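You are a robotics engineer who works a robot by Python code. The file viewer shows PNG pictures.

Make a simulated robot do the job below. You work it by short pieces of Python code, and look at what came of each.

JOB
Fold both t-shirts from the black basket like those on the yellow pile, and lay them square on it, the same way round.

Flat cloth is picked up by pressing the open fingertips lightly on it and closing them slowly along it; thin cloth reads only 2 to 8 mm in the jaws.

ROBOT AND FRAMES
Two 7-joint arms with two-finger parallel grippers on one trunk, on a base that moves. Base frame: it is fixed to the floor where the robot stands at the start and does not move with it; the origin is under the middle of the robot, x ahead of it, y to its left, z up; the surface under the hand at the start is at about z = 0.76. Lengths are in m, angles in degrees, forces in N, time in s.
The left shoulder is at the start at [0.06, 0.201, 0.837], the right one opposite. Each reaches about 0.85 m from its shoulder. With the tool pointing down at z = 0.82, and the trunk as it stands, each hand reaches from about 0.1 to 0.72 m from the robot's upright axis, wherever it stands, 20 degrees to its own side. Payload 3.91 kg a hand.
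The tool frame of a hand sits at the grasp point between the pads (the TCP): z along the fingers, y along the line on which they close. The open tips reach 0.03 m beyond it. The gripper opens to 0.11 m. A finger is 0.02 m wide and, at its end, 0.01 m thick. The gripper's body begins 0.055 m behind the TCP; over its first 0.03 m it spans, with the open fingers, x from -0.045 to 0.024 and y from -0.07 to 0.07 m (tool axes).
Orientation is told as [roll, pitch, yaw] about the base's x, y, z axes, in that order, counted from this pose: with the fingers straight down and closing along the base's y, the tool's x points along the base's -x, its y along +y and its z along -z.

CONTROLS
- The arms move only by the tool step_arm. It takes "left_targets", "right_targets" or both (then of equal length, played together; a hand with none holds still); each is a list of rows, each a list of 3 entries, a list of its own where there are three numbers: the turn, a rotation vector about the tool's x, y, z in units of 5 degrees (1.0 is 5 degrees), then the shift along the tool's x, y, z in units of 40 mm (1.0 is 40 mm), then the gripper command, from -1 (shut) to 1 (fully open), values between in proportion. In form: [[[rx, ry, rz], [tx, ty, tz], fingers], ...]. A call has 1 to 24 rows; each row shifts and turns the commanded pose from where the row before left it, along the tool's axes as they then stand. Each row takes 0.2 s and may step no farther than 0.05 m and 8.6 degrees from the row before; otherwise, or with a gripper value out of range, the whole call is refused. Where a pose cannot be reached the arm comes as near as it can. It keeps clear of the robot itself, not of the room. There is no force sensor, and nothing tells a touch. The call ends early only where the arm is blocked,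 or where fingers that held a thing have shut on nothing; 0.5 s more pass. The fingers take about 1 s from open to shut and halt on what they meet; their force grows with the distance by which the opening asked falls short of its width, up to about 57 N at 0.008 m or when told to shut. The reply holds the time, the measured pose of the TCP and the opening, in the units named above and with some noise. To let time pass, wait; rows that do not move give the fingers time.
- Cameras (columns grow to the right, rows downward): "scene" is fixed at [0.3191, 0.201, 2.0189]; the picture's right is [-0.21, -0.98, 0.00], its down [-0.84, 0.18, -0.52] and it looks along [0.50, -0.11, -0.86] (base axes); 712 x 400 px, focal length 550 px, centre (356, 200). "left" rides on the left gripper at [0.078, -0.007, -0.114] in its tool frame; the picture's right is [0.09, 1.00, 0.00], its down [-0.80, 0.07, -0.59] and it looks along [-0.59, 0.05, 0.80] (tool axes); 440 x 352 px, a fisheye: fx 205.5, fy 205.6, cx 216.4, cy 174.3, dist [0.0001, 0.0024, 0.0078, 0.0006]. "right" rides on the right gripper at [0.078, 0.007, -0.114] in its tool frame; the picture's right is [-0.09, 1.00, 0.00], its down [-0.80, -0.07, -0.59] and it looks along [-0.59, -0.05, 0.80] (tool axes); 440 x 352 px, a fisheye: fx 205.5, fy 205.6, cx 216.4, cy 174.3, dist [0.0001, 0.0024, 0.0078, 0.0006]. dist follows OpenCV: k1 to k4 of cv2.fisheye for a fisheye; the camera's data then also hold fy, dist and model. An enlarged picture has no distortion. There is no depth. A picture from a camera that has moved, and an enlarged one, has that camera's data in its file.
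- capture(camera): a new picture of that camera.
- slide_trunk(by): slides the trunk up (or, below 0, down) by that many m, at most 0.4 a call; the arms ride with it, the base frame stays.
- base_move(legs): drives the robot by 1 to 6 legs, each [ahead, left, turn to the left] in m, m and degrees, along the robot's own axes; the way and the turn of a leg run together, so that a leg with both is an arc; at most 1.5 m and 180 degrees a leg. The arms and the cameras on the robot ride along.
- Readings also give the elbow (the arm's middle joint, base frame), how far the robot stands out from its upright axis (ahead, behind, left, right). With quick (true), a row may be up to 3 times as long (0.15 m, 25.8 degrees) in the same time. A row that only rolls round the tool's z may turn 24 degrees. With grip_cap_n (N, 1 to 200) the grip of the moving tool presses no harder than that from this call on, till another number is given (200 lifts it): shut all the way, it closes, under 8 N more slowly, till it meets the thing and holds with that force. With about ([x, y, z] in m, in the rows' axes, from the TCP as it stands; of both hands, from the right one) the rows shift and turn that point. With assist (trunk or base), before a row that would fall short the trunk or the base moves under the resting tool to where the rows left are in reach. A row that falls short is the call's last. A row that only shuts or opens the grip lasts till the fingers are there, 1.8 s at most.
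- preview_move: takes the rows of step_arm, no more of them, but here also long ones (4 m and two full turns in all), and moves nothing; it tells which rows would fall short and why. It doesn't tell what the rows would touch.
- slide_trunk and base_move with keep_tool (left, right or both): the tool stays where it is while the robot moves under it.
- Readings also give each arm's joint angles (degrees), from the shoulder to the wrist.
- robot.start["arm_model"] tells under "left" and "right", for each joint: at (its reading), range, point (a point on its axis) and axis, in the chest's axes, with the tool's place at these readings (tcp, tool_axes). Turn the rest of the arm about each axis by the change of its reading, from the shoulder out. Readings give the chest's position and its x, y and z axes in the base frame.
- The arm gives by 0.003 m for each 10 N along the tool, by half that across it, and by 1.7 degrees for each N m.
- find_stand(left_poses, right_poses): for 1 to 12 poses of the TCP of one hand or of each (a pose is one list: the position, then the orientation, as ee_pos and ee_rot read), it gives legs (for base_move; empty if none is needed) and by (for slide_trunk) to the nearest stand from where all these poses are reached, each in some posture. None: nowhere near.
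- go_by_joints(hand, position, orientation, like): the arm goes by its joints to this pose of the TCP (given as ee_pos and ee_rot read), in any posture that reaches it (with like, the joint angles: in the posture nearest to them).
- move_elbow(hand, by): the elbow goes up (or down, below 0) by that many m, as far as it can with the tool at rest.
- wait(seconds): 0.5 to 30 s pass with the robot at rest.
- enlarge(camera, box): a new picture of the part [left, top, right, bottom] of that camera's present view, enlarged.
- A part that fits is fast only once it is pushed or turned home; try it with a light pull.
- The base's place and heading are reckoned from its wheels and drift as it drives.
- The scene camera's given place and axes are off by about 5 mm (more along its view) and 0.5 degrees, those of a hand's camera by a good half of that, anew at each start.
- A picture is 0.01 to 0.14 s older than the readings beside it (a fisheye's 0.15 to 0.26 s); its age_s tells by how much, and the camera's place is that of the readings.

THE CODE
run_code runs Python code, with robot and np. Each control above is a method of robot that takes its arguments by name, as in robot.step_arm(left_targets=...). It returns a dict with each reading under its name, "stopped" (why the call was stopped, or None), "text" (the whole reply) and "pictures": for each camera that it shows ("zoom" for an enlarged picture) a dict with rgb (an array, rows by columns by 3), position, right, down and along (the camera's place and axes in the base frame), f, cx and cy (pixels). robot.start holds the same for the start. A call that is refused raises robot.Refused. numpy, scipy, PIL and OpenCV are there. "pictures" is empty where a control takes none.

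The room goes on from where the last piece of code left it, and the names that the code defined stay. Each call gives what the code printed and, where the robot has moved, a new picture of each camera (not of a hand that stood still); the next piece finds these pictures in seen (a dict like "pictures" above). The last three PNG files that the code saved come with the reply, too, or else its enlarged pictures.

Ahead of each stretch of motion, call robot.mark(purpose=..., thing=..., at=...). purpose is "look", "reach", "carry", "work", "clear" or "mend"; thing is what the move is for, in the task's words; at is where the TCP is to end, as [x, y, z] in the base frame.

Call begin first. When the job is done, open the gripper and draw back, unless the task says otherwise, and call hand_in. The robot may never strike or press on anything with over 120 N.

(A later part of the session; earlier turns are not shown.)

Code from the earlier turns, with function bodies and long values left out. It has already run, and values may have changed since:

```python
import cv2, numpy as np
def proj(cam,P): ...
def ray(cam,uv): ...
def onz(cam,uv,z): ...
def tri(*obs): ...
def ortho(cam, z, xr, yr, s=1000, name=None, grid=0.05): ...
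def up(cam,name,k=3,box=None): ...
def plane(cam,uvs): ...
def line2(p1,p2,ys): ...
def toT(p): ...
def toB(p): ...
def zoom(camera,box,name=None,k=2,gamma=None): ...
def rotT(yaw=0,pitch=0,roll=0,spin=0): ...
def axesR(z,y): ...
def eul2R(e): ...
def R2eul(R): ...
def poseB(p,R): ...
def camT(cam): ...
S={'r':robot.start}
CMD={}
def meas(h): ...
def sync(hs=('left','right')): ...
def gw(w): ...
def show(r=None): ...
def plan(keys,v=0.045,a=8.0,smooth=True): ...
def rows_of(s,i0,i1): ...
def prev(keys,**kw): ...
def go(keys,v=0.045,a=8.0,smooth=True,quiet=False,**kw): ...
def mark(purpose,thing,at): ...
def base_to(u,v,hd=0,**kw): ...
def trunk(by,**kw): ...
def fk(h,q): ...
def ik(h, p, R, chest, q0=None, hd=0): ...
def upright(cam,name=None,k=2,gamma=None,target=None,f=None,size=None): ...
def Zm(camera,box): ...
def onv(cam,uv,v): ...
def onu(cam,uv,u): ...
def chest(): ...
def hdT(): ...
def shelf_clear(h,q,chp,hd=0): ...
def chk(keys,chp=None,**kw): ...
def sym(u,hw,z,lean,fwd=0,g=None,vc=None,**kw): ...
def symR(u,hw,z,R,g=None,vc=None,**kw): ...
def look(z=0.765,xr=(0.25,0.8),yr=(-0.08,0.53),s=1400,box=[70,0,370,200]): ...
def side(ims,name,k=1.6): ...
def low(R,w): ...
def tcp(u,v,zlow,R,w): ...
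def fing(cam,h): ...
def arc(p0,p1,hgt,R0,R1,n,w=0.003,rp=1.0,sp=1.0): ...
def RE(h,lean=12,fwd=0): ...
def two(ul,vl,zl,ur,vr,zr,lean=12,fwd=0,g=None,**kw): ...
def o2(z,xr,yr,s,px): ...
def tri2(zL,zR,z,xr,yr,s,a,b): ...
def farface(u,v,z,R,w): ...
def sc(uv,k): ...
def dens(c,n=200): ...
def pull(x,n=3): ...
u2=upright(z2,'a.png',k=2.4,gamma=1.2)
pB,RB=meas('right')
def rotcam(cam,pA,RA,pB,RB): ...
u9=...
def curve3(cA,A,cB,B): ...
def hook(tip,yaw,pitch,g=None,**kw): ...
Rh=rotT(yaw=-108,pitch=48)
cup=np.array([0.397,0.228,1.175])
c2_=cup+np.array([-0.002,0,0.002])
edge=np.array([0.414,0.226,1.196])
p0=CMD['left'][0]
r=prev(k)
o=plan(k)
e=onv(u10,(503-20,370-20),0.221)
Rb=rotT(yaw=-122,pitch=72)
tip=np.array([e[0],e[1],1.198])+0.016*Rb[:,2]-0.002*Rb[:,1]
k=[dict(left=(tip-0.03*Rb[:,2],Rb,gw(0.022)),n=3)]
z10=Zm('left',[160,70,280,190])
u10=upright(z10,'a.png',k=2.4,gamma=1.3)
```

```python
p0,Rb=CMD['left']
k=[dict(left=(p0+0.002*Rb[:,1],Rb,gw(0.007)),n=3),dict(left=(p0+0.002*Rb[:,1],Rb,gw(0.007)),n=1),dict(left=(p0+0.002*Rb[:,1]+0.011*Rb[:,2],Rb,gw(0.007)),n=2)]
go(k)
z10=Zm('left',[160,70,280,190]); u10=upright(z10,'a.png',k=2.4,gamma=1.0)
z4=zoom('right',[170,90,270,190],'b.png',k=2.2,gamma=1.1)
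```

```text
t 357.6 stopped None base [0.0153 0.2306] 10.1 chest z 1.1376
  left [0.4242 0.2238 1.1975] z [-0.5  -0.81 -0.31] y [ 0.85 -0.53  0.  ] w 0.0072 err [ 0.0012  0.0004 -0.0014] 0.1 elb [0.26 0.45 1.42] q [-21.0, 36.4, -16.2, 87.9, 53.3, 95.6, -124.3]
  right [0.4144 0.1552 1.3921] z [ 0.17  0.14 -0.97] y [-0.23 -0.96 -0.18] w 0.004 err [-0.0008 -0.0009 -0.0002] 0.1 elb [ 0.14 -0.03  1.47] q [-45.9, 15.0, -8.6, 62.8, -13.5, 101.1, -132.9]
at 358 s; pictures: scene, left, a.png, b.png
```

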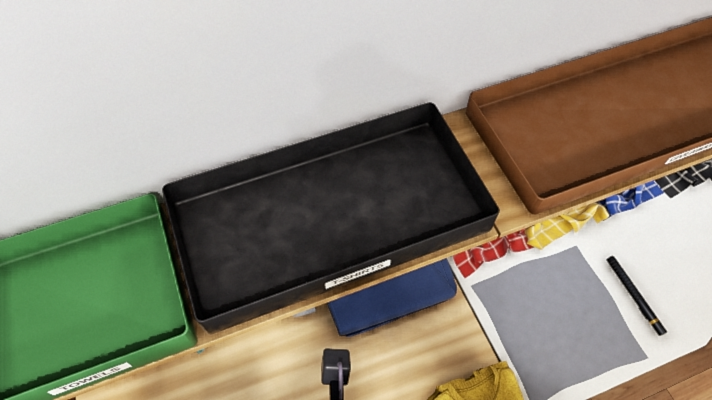

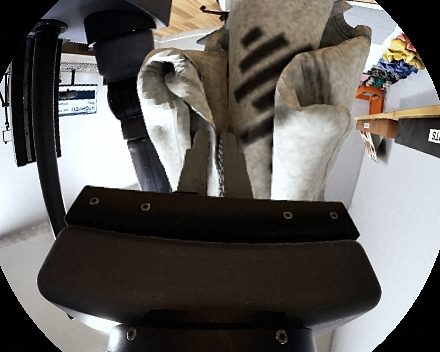

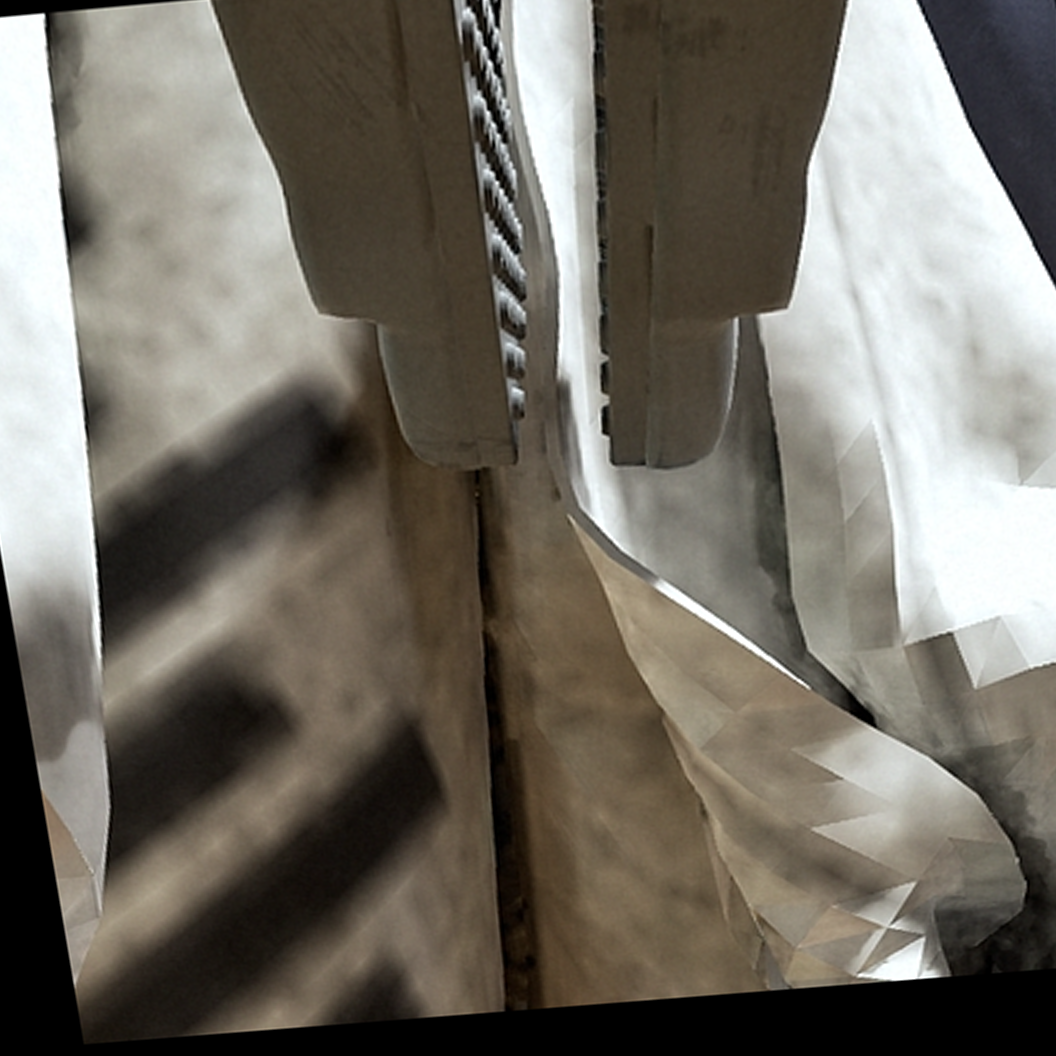

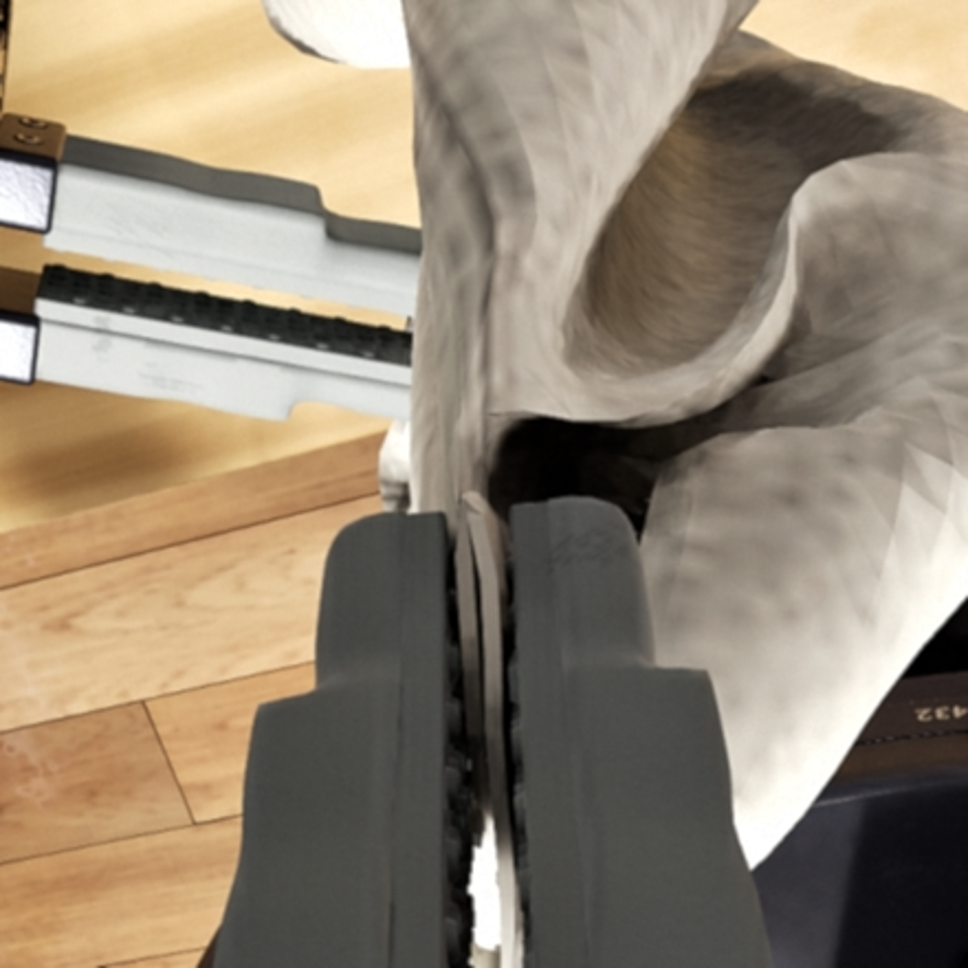

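```python
def tipk(tip,yaw,pitch,g=None,h='left',**kw):
    R_=rotT(yaw=yaw,pitch=pitch); return {h:(np.array(tip)-0.03*R_[:,2],R_,g),**kw}
go([tipk([0.398,0.198,1.148],-118,68)],v=0.01)
z10=Zm('left',[160,70,280,190]); u10=upright(z10,'a.png',k=2.4,gamma=1.0)
```

```text
t 359.2 stopped None base [0.0153 0.2306] 10.1 chest z 1.1376
  left [0.4122 0.2235 1.1579] z [-0.44 -0.82 -0.37] y [ 0.88 -0.47 -0.  ] w 0.0072 err [ 0.0011  0.001  -0.0013] 0.4 elb [0.26 0.46 1.42] q [-21.5, 35.4, -17.2, 95.4, 52.0, 87.1, -128.3]
  right [0.4144 0.1553 1.3921] z [ 0.17  0.14 -0.97] y [-0.23 -0.96 -0.18] w 0.004 err [-0.0007 -0.0008 -0.0002] 0.1 elb [ 0.14 -0.03  1.47] q [-45.9, 15.0, -8.6, 62.8, -13.5, 101.1, -132.9]
at 359 s; pictures: scene, left, a.png
```

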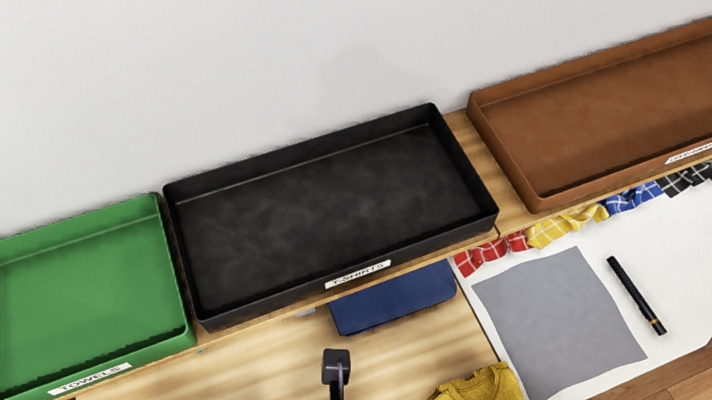

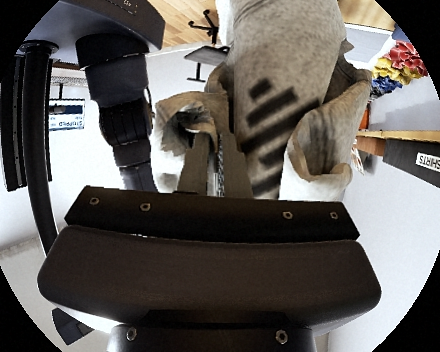

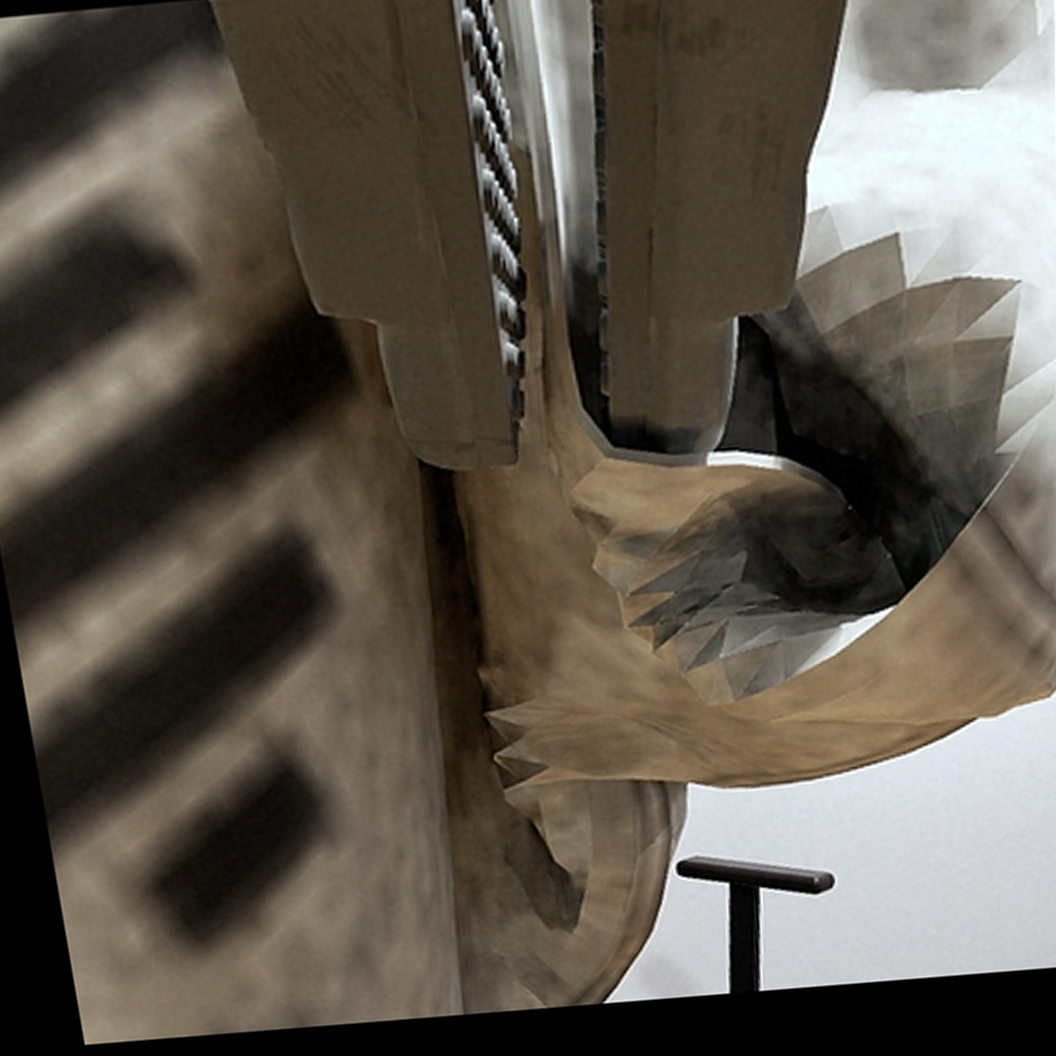

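```python
p0,R0_=CMD['left']; cl_=np.array([0.01,0,0.03]); c0=p0+R0_@cl_; print(c0)
def lowk(c,yaw,pitch,g=None,**kw):
    R_=rotT(yaw=yaw,pitch=pitch); return dict(left=(np.array(c)-R_@cl_,R_,g),**kw)
dirh=np.array([np.cos(np.radians(-118)),np.sin(np.radians(-118)),0])
k=[lowk(c0+0.004*dirh+[0,0,-0.003],-118,38),lowk(c0+0.014*dirh+[0,0,-0.024],-118,36,v=0.008)]
r=prev(k)
if 'every row' in r['text']:
    go(k)
    z10=Zm('left',[150,70,280,190]); u10=upright(z10,'a.png',k=2.4,gamma=1.0)
```

```text
[0.3998 0.2013 1.1387]
7 rows: every row is in reach
t 361.4 stopped None base [0.0153 0.2306] 10.1 chest z 1.1379
  left [0.3991 0.1984 1.1433] z [-0.28 -0.52 -0.81] y [ 0.88 -0.47 -0.  ] w 0.0072 err [ 0.0015  0.001  -0.0016] 0.2 elb [0.2  0.42 1.45] q [-42.1, 30.2, -23.7, 96.4, 30.8, 70.3, -109.1]
  right [0.4145 0.155  1.392 ] z [ 0.17  0.14 -0.97] y [-0.23 -0.96 -0.18] w 0.004 err [-0.0007 -0.0011 -0.0003] 0.1 elb [ 0.14 -0.03  1.47] q [-45.8, 15.1, -8.6, 62.9, -13.5, 101.0, -132.9]
at 361 s; pictures: scene, left, a.png
```

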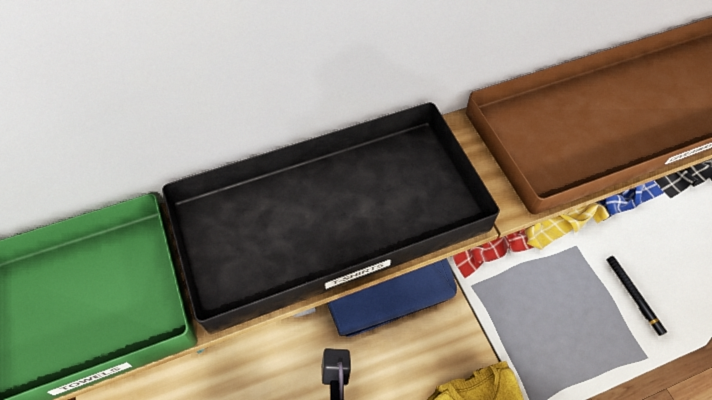

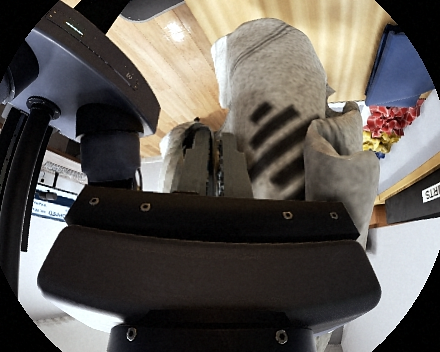

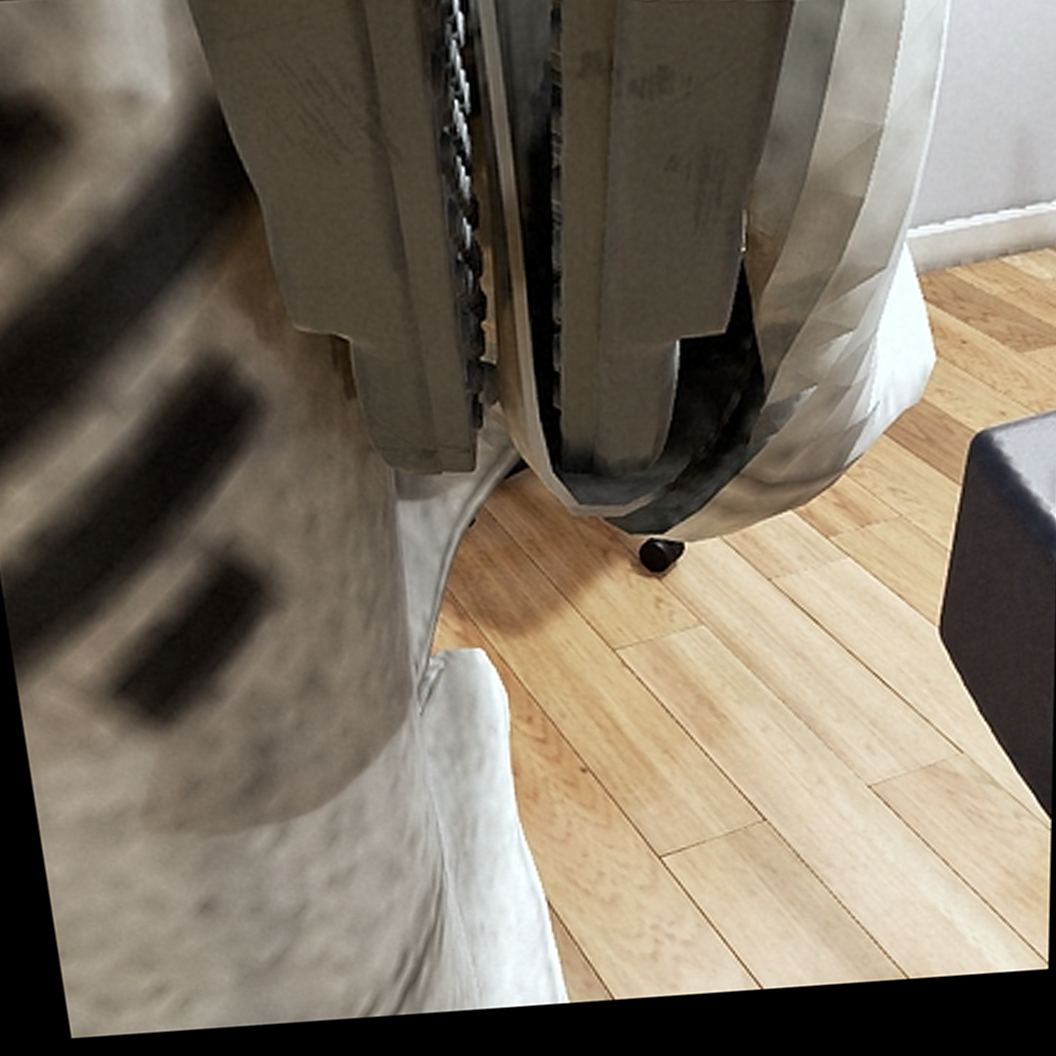

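```python
p0,R0_=CMD['left']; c0=p0+R0_@cl_; print(c0)
k=[lowk([0.385,0.172,1.092],-118,38,v=0.008)]
go(k)
z10=Zm('left',[150,70,280,190]); u10=upright(z10,'a.png',k=2.4,gamma=1.0)
```

```text
[0.3932 0.1889 1.1147]
t 363.1 stopped None base [0.0153 0.2306] 10.1 chest z 1.1379
  left [0.391  0.1816 1.121 ] z [-0.29 -0.54 -0.79] y [ 0.88 -0.47 -0.  ] w 0.0072 err [ 0.0011  0.0003 -0.0008] 0.3 elb [0.21 0.41 1.45] q [-41.4, 32.5, -21.6, 98.9, 33.7, 66.2, -111.2]
  right [0.4145 0.1549 1.3917] z [ 0.17  0.14 -0.97] y [-0.23 -0.96 -0.18] w 0.0041 err [-0.0007 -0.0013 -0.0006] 0.2 elb [ 0.14 -0.03  1.47] q [-45.8, 15.0, -8.6, 63.0, -13.5, 101.0, -132.9]
at 363 s; pictures: scene, left, a.png
```

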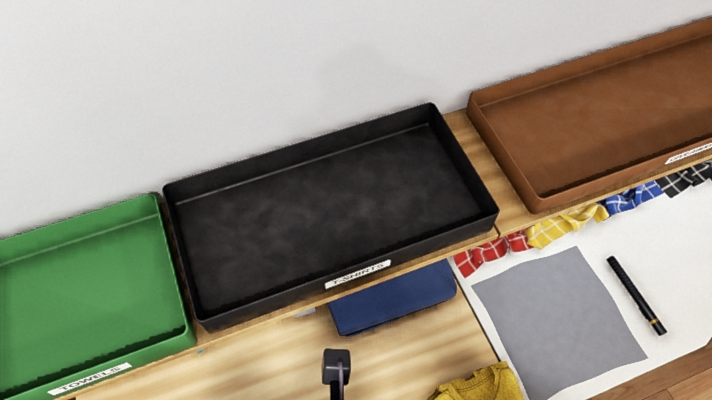

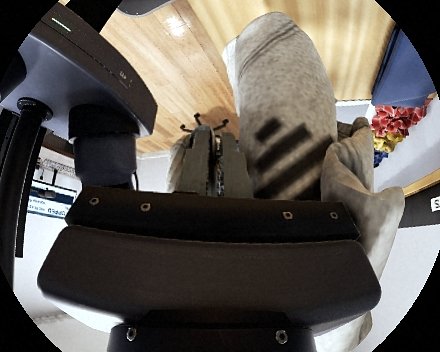

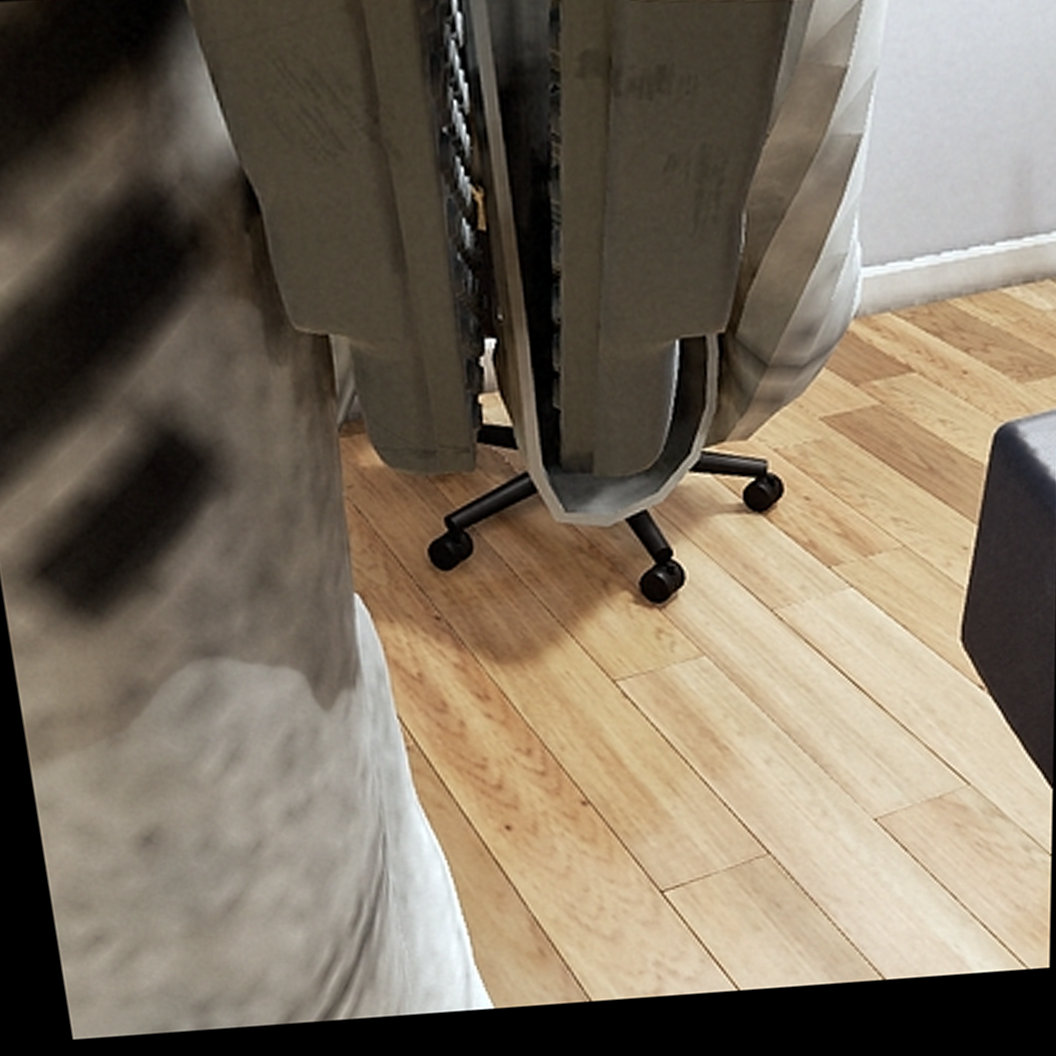

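```python
k=[lowk([0.387,0.205,1.104],-116,42,gw(0.012),v=0.02),lowk([0.39,0.245,1.128],-110,50,gw(0.016),v=0.02),lowk([0.39,0.28,1.135],-102,62,gw(0.03),v=0.03),tipk([0.385,0.30,1.12],-92,80,gw(0.05))]
r=prev(k)
if 'every row' in r['text']:
    mark('reach','white t-shirt hem corner',[0.38,0.24,1.11]); go(k); S['r']=robot.wait(seconds=0.7)
    z10=Zm('left',[160,60,280,180]); u10=upright(z10,'a.png',k=2.4,gamma=1.3)
```

```text
10 rows: every row is in reach
t 367.2 stopped None base [0.0153 0.2306] 10.1 chest z 1.1375
  left [0.3874 0.3293 1.1239] z [-0.04 -0.98 -0.18] y [ 1.   -0.04 -0.  ] w 0.0499 err [ 0.0014 -0.0002 -0.0013] 0.2 elb [0.23 0.52 1.43] q [-6.4, 27.2, -26.6, 118.3, 64.4, 85.3, -148.4]
  right [0.4144 0.1557 1.3922] z [ 0.17  0.14 -0.97] y [-0.23 -0.96 -0.18] w 0.004 err [-0.0008 -0.0004 -0.0001] 0.1 elb [ 0.14 -0.03  1.47] q [-45.8, 15.1, -8.6, 62.7, -13.4, 101.1, -132.9]
at 368 s; pictures: scene, left, a.png
```

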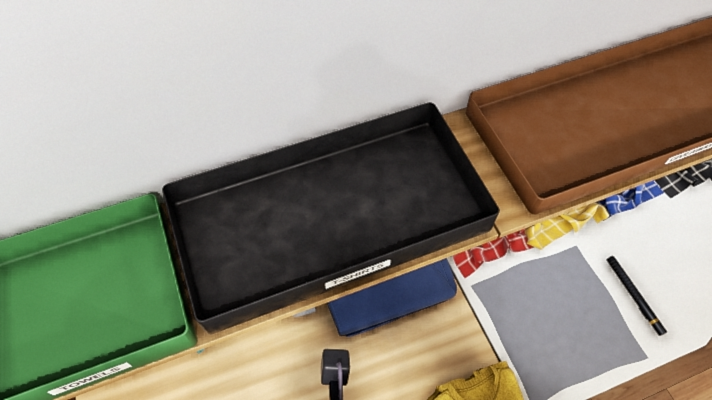

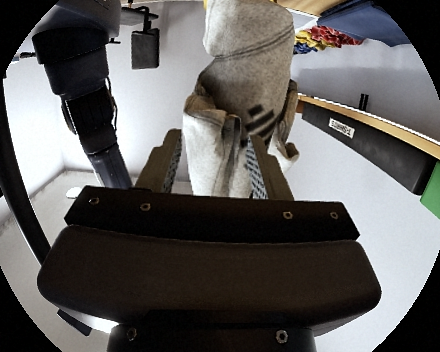

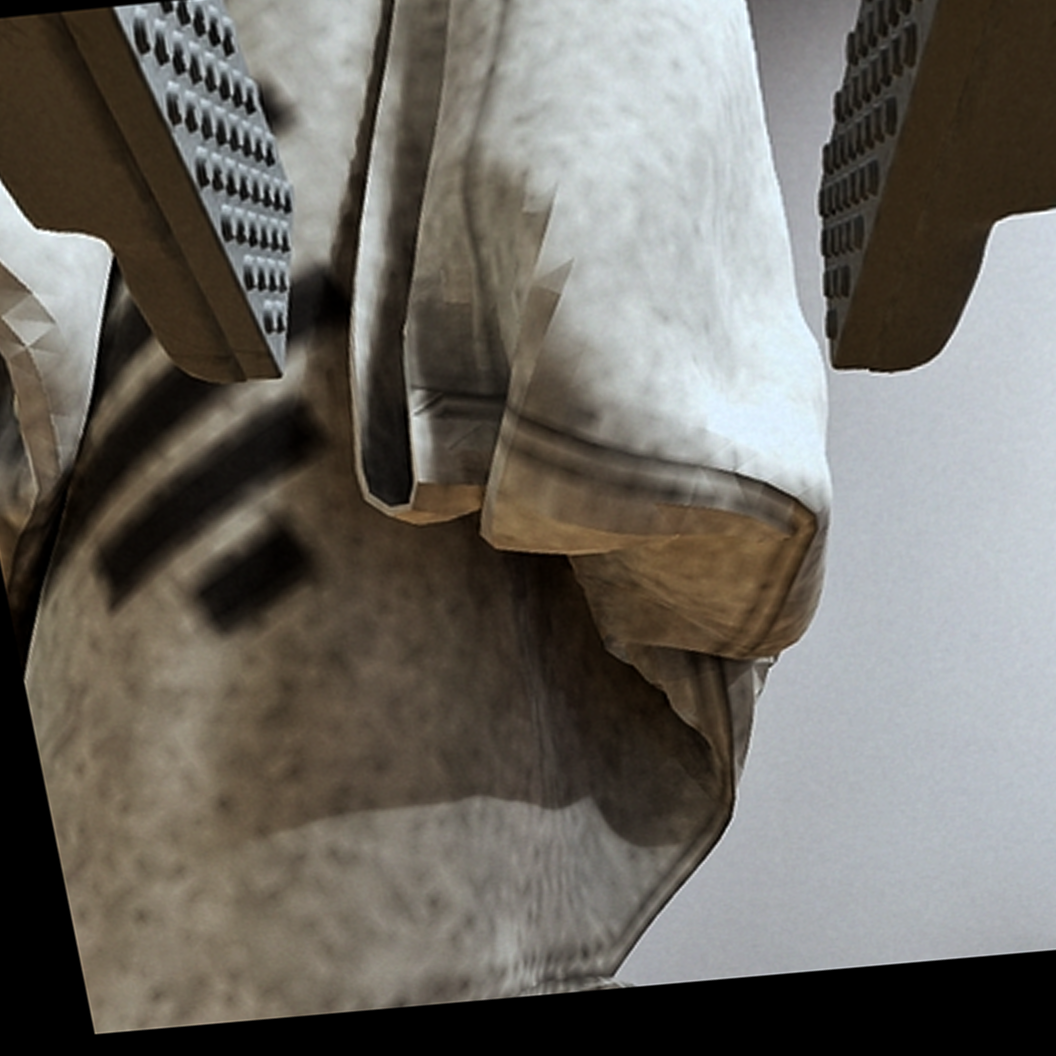

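```python
for v in(0.21,0.23,0.25): print(onv(u10,(385,508),v),onv(u10,(485,540),v))
e=onv(u10,(385-20,508-20),0.228)
Rb=rotT(yaw=-114,pitch=80)
k=[tipk(e+np.array([0,0,0.012])-0.04*Rb[:,2],-114,80,gw(0.024))]
r=prev(k)
if 'every row' in r['text']:
    go(k)
    z11=Zm('left',[160,70,280,190]); u11=upright(z11,'a.png',k=2.4,gamma=1.1)
```

```text
[0.4094 0.21   1.1089] [0.3943 0.21   1.104 ]
[0.4073 0.23   1.1055] [0.3935 0.23   1.101 ]
[0.4053 0.25   1.1021] [0.3927 0.25   1.098 ]
3 rows: every row is in reach
t 369.5 stopped None base [0.0153 0.2306] 10.1 chest z 1.1375
  left [0.4404 0.2914 1.132 ] z [-0.4  -0.9  -0.18] y [ 0.91 -0.41 -0.  ] w 0.0239 err [ 0.002   0.0004 -0.0008] 0.3 elb [0.3  0.48 1.39] q [-9.1, 41.6, -19.5, 92.9, 56.8, 98.3, -137.9]
  right [0.4145 0.1555 1.3922] z [ 0.17  0.14 -0.97] y [-0.23 -0.96 -0.18] w 0.004 err [-0.0007 -0.0006 -0.0001] 0.1 elb [ 0.14 -0.03  1.47] q [-45.9, 15.0, -8.6, 62.8, -13.5, 101.1, -132.9]
at 370 s; pictures: scene, left, a.png
```

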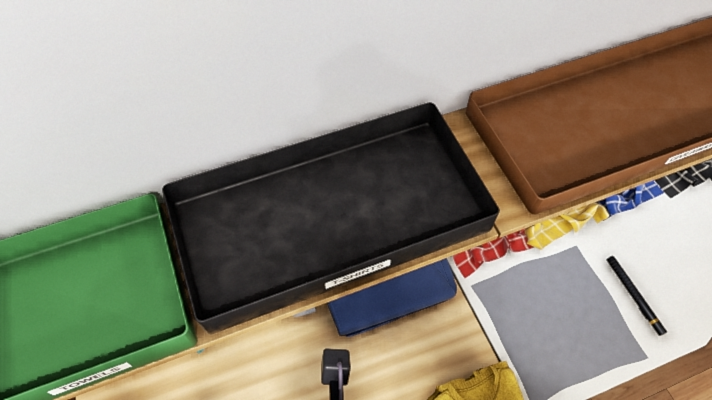

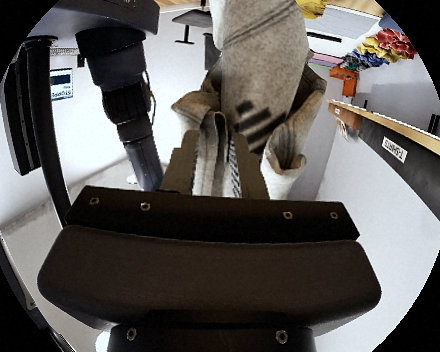

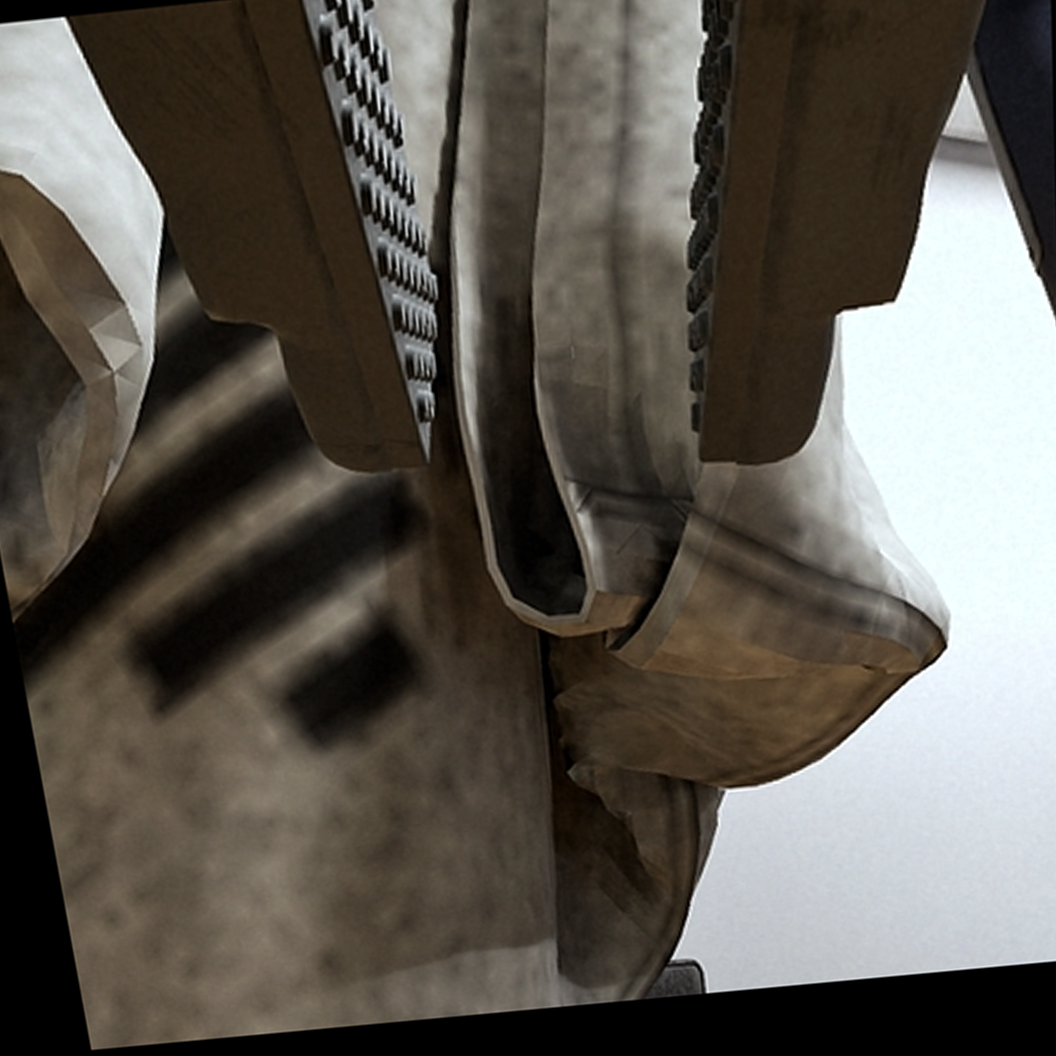

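```python
p,Rm_=meas('left'); P={}
for nm,a,b in[('U left',(360,490),(503,600)),('U right',(412,505),(588,617)),('U bottom',(385,510),(552,622)),('seam@hem',(412,392),(568,480)),('seam@stitch',(492,396),(655,497)),('ridge seam',(507,408),(690,505)),('ridge bottom',(483,538),(622,655)),('far kink',(815,515),(945,640))]:
    q,e=tri((u10,a),(u11,b)); P[nm]=q; print(nm,q,round(e[0],4),'tool',Rm_.T@(q-p))
for nm,uv in[('L',(429,463)),('R',(699,462))]:
    d=ray(u11,uv); t=((p+0.03*Rm_[:,2]-u11['position'])@Rm_[:,2])/(d@Rm_[:,2]); print(nm,Rm_.T@(u11['position']+t*d-p))
```

```text
U left [0.413  0.2112 1.1112] 0.0003 tool [0.0055 0.0077 0.0868]
U right [0.4045 0.219  1.1079] 0.0001 tool [ 0.0094 -0.0032  0.0837]
U bottom [0.4086 0.2171 1.1074] 0.0 tool [0.0099 0.0013 0.0839]
seam@hem [0.4052 0.2141 1.1262] 0.0005 tool [-0.0094 -0.0007  0.0846]
seam@stitch [0.3932 0.2151 1.1251] 0.0002 tool [-0.0089 -0.0121  0.0888]
ridge seam [0.3908 0.2205 1.1225] 0.0007 tool [-0.0056 -0.0164  0.0853]
ridge bottom [0.3947 0.2073 1.105 ] 0.0002 tool [ 0.0098 -0.0074  0.0987]
far kink [0.3448 0.2089 1.1087] 0.0008 tool [ 0.0029 -0.0537  0.1166]
L [0.0124 0.0107 0.03  ]
R [ 0.0128 -0.0148  0.03  ]
at 370 s; pictures: none, as the robot has not moved
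```

```python
Rr=rotT(pitch=10,roll=8,spin=197); tr=np.array([0.425,0.175,1.365])
Rr1=rotT(pitch=10,roll=8,spin=174); 
k=[{**tipk([0.41,0.285,1.108],-108,90,gw(0.03)),'right':(np.array([0.421,0.163,1.365])-0.028*Rr1[:,2],Rr1,None)},
   {**tipk([0.402,0.278,1.104],-103,98,gw(0.036)),'right':(tr-0.028*Rr[:,2],Rr,None)}]
k2=k+[tipk([0.385,0.20,1.118],-103,98)]
r=prev(k2); chk(k2)
if 'every row' in r['text']:
    go(k,a=6); S['r']=robot.wait(seconds=0.7)
    z10=Zm('left',[150,60,290,200]); u10=upright(z10,'a.png',k=2.4,gamma=1.1)
```

```text
7 rows: every row is in reach
left rows 7 shelf clear 0.169 ik err 0 0 q end [  -7.   46.  -12.  112.   76.   92. -156.] elb/wrist [[0.32, 0.48, 1.37], [0.44, 0.43, 1.09]]
right rows 7 shelf clear 0.343 ik err 0 0 q end [ -44.   18.   -5.   60.  -14.  101. -163.] elb/wrist [[0.15, -0.02, 1.46], [0.38, 0.14, 1.59]]
t 372.3 stopped None base [0.0153 0.2306] 10.1 chest z 1.1374
  left [0.4103 0.3074 1.0985] z [-0.22 -0.97  0.13] y [ 0.97 -0.22 -0.  ] w 0.0349 err [ 0.0016  0.0005 -0.0013] 0.4 elb [0.32 0.53 1.35] q [5.0, 45.8, -11.8, 106.2, 65.2, 98.1, -153.4]
  right [0.4202 0.1707 1.3925] z [ 0.17  0.14 -0.97] y [ 0.31 -0.95 -0.08] w 0.004 err [-0.     -0.0004  0.0002] 0.2 elb [ 0.15 -0.02  1.46] q [-43.5, 17.3, -4.0, 60.7, -14.6, 101.4, -163.1]
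at 373 s; pictures: scene, right, left, a.png
```

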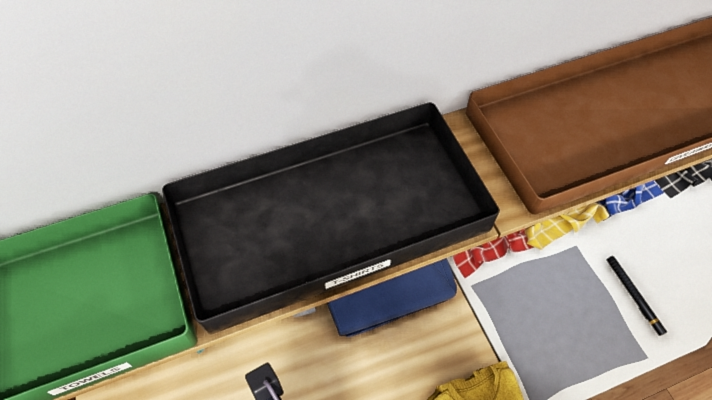

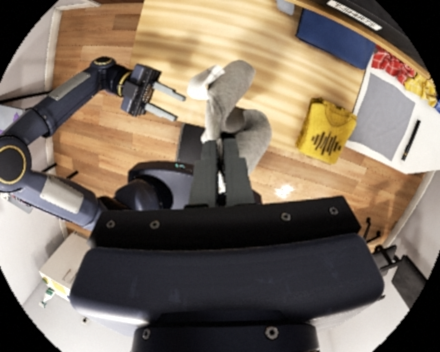

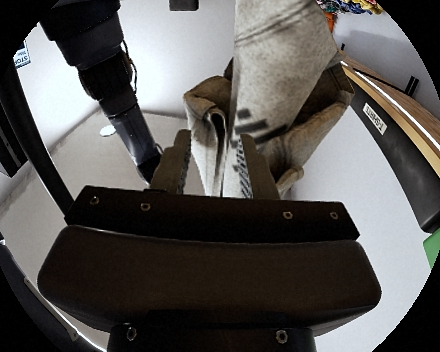

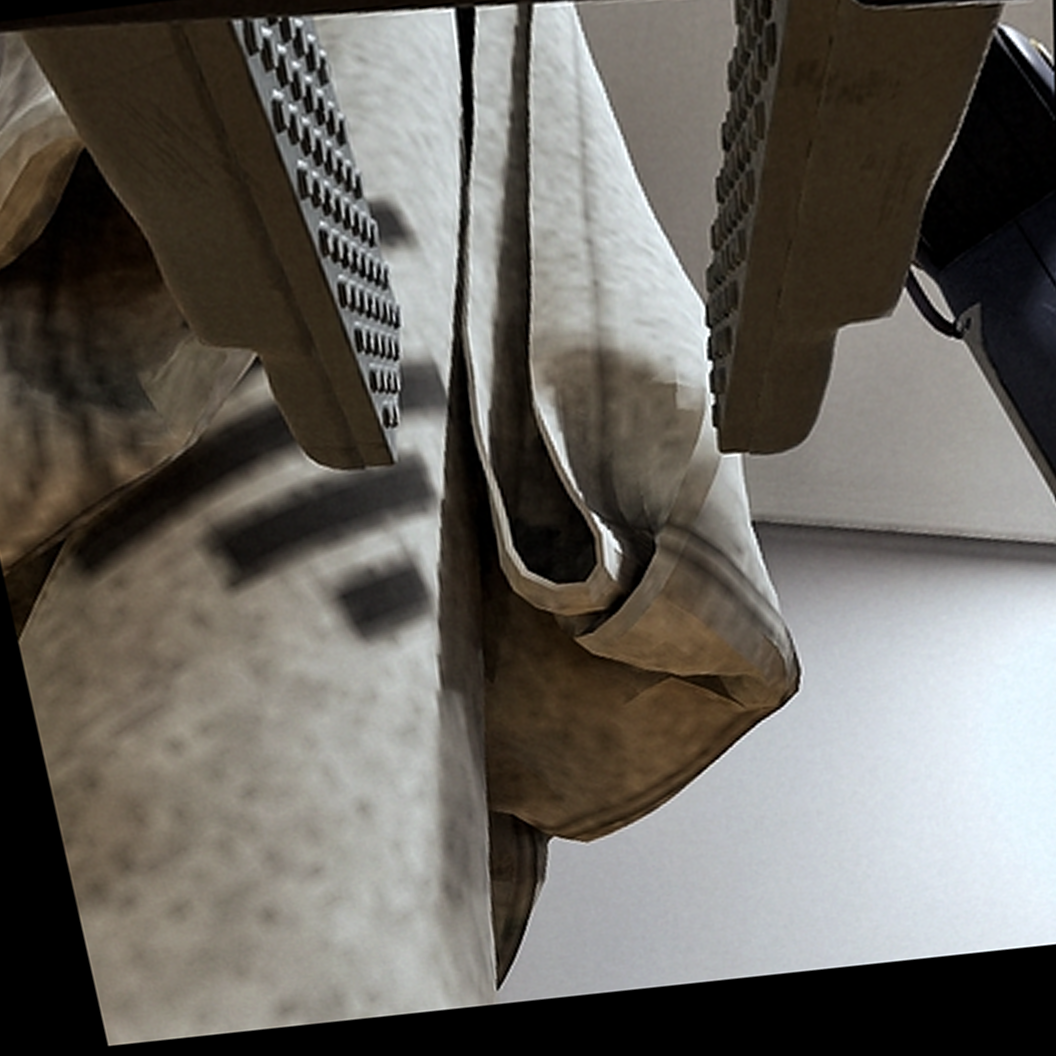

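```python
p,Rm_=meas('left'); pC,RC=meas('right')
u11r,M=rotcam(u11,pB,RB,pC,RC)
for nm,a,b in[('U left',(503,600),(510,555)),('U right',(588,617),(592,580)),('U bottom',(552,622),(555,590)),('ridge seam',(690,505),(660,528)),('ridge bottom',(622,655),(580,640)),('far kink',(945,640),(800,685)),('small bar',(352,682),(385,600)),('bar2 L',(145,680),(222,565)),('bar2 R',(405,505),(420,480))]:
    q,e=tri((u11r,a),(u10,b)); print(nm,q,round(e[0],4),'tool',Rm_.T@(q-p))
print(tri((u2,(130,850)),(u9,(262,825)),(u11,(352,682))))
q=tri((u2,(130,850)),(u9,(262,825)),(u11,(352,682)))[0]; q=M@(q-pB-0.028*RB[:,2])+pC+0.028*RC[:,2]; print(q,proj(u10,q),Rm_.T@(q-p))
for nm in P:
    q=M@(P[nm]-pB-0.028*RB[:,2])+pC+0.028*RC[:,2]; print(nm,q,proj(u10,q),Rm_.T@(q-p))
```

```text
U left [0.395  0.2081 1.1133] 0.0013 tool [-0.0011  0.0073  0.101 ]
U right [0.3824 0.2104 1.1095] 0.0002 tool [ 0.0028 -0.0054  0.1011]
U bottom [0.3879 0.2059 1.1096] 0.0 tool [0.0031 0.0009 0.1042]
ridge seam [0.3691 0.2039 1.1248] 0.0005 tool [-0.0111 -0.017   0.1124]
ridge bottom [0.3807 0.1919 1.1071] 0.0003 tool [ 0.0076 -0.003   0.119 ]
far kink [0.3352 0.1749 1.1096] 0.0007 tool [ 0.0087 -0.0436  0.1459]
small bar [0.4152 0.2095 1.1027] 0.0013 tool [0.0086 0.0267 0.0938]
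bar2 L [0.4405 0.2184 1.1024] 0.0011 tool [0.007  0.0494 0.0795]
bar2 R [0.41   0.2049 1.1279] 0.0017 tool [-0.0156  0.0226  0.1028]
(array([0.4286, 0.1958, 1.1009]), [0.00032876577489807335, 0.00015846007515077888, 0.0004841247965364451])
[0.4139 0.2103 1.1012] [398.5632 613.5018] [0.0101 0.0253 0.0932]
U left [0.3926 0.2151 1.1115] [536.5752 552.3353] [-0.0001  0.0034  0.0946]
U right [0.3812 0.2172 1.1082] [608.9018 569.5061] [ 0.0032 -0.0081  0.0946]
U bottom [0.3857 0.2178 1.1077] [582.0634 568.572 ] [ 0.0035 -0.0039  0.093 ]
seam@hem [0.3844 0.2134 1.1266] [582.7545 481.6696] [-0.0146 -0.0043  0.1   ]
seam@stitch [0.3736 0.2079 1.1254] [637.6462 509.149 ] [-0.0123 -0.0135  0.1076]
ridge seam [0.3688 0.2113 1.1228] [670.8989 514.8027] [-0.0101 -0.019   0.105 ]
ridge bottom [0.3791 0.2021 1.1053] [602.7746 627.071 ] [ 0.0082 -0.0068  0.1093]
far kink [0.3358 0.177  1.109 ] [798.2284 680.34  ] [ 0.009  -0.0434  0.1436]
at 373 s; pictures: none, as the robot has not moved
```

```python
p0,R0_=CMD['left']
pt=p0+R0_@np.array([-0.008,-0.0055,0.083])
k=[dict(left=(p0+R0_@np.array([-0.007,-0.0055,0.05]),R0_,gw(0.032)),v=0.03),dict(left=(pt,R0_,gw(0.032)),v=0.015)]
go(k)
z10=Zm('left',[165,90,275,195]); u10=upright(z10,'a.png',k=2.4,gamma=1.0)
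```

```text
t 374.8 stopped None base [0.0153 0.2306] 10.1 chest z 1.1374
  left [0.386  0.2288 1.1184] z [-0.22 -0.97  0.13] y [ 0.97 -0.22 -0.  ] w 0.0319 err [ 0.0009 -0.0004 -0.0009] 0.3 elb [0.31 0.5  1.37] q [-2.5, 43.9, -5.9, 113.6, 73.6, 88.2, -154.6]
  right [0.4202 0.1704 1.3924] z [ 0.17  0.14 -0.97] y [ 0.31 -0.95 -0.08] w 0.004 err [ 0.     -0.0007  0.0001] 0.2 elb [ 0.15 -0.02  1.46] q [-43.5, 17.3, -4.0, 60.6, -14.6, 101.4, -163.1]
at 375 s; pictures: scene, left, a.png
```

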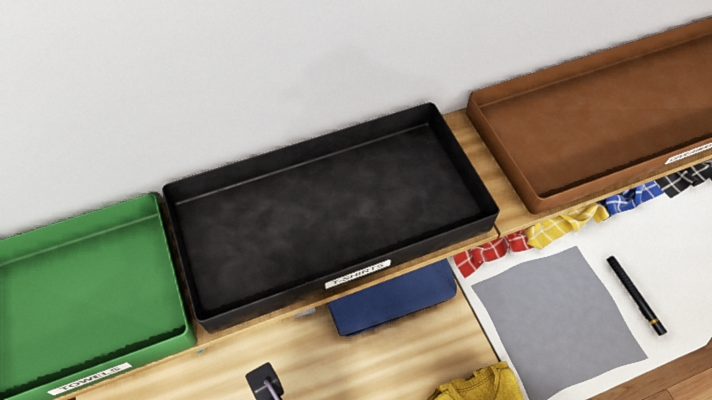

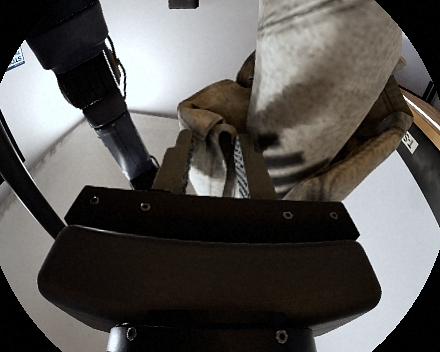

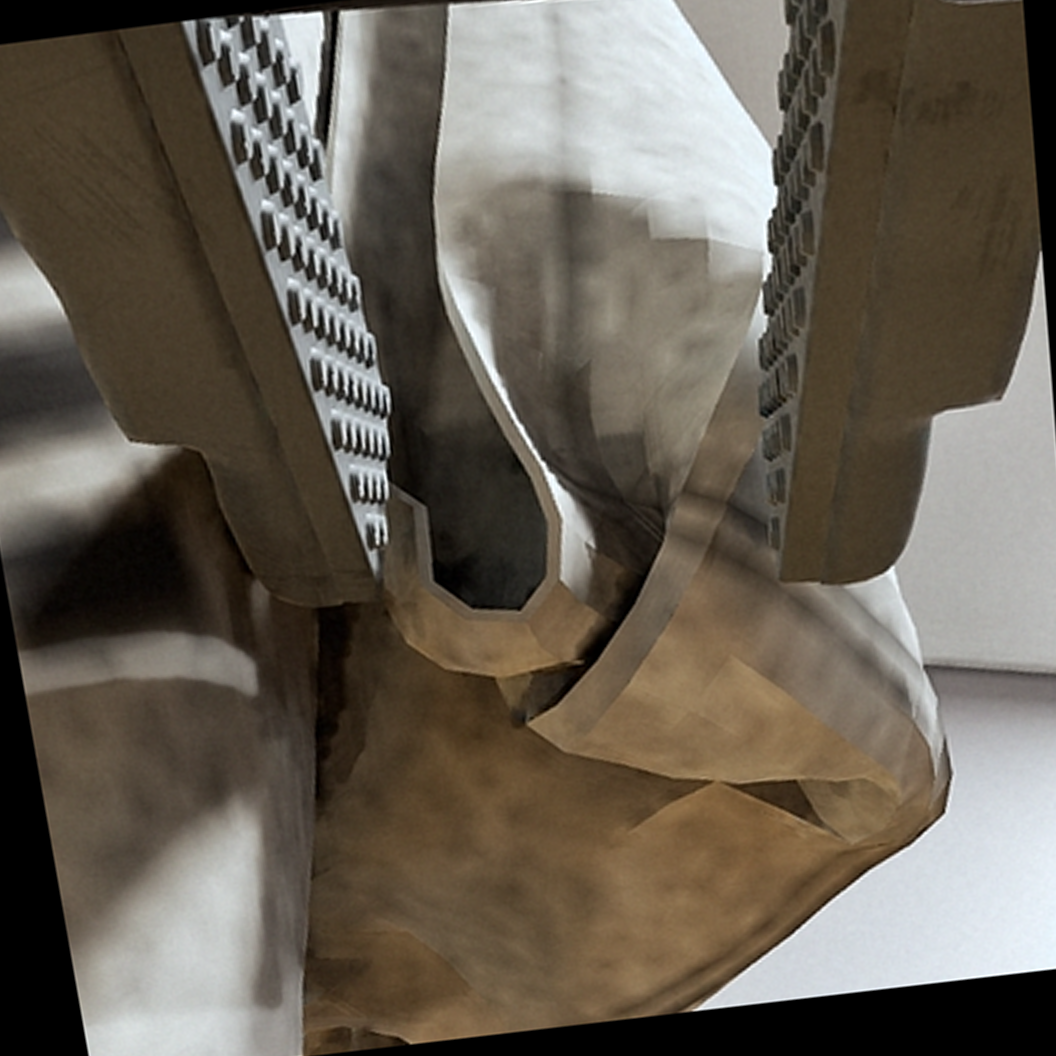

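```python
p0,R0_=CMD['left']
k=[dict(left=(p0+R0_@np.array([0.002,0.001,-0.012]),R0_,None),n=1,sharp=True),dict(left=(p0+R0_@np.array([0.003,0.004,-0.012]),R0_,gw(0.037)),n=2,sharp=True),dict(left=(p0+R0_@np.array([0.003,0.004,0.007]),R0_,None),n=3)]
go(k)
z10=Zm('left',[165,90,275,195]); u10=upright(z10,'a.png',k=2.4,gamma=1.0)
```

```text
t 377.4 stopped None base [0.0153 0.2306] 10.1 chest z 1.1381
  left [0.3886 0.2205 1.1159] z [-0.22 -0.97  0.14] y [ 0.97 -0.22  0.  ] w 0.0369 err [ 0.0013 -0.0006 -0.0014] 0.3 elb [0.31 0.5  1.37] q [-3.9, 45.2, -6.3, 112.9, 74.9, 88.1, -155.4]
  right [0.4202 0.1704 1.3924] z [ 0.17  0.14 -0.97] y [ 0.31 -0.95 -0.08] w 0.004 err [ 0.     -0.0007  0.0001] 0.2 elb [ 0.15 -0.02  1.46] q [-43.5, 17.2, -4.0, 60.8, -14.6, 101.3, -163.1]
at 377 s; pictures: scene, left, a.png
```

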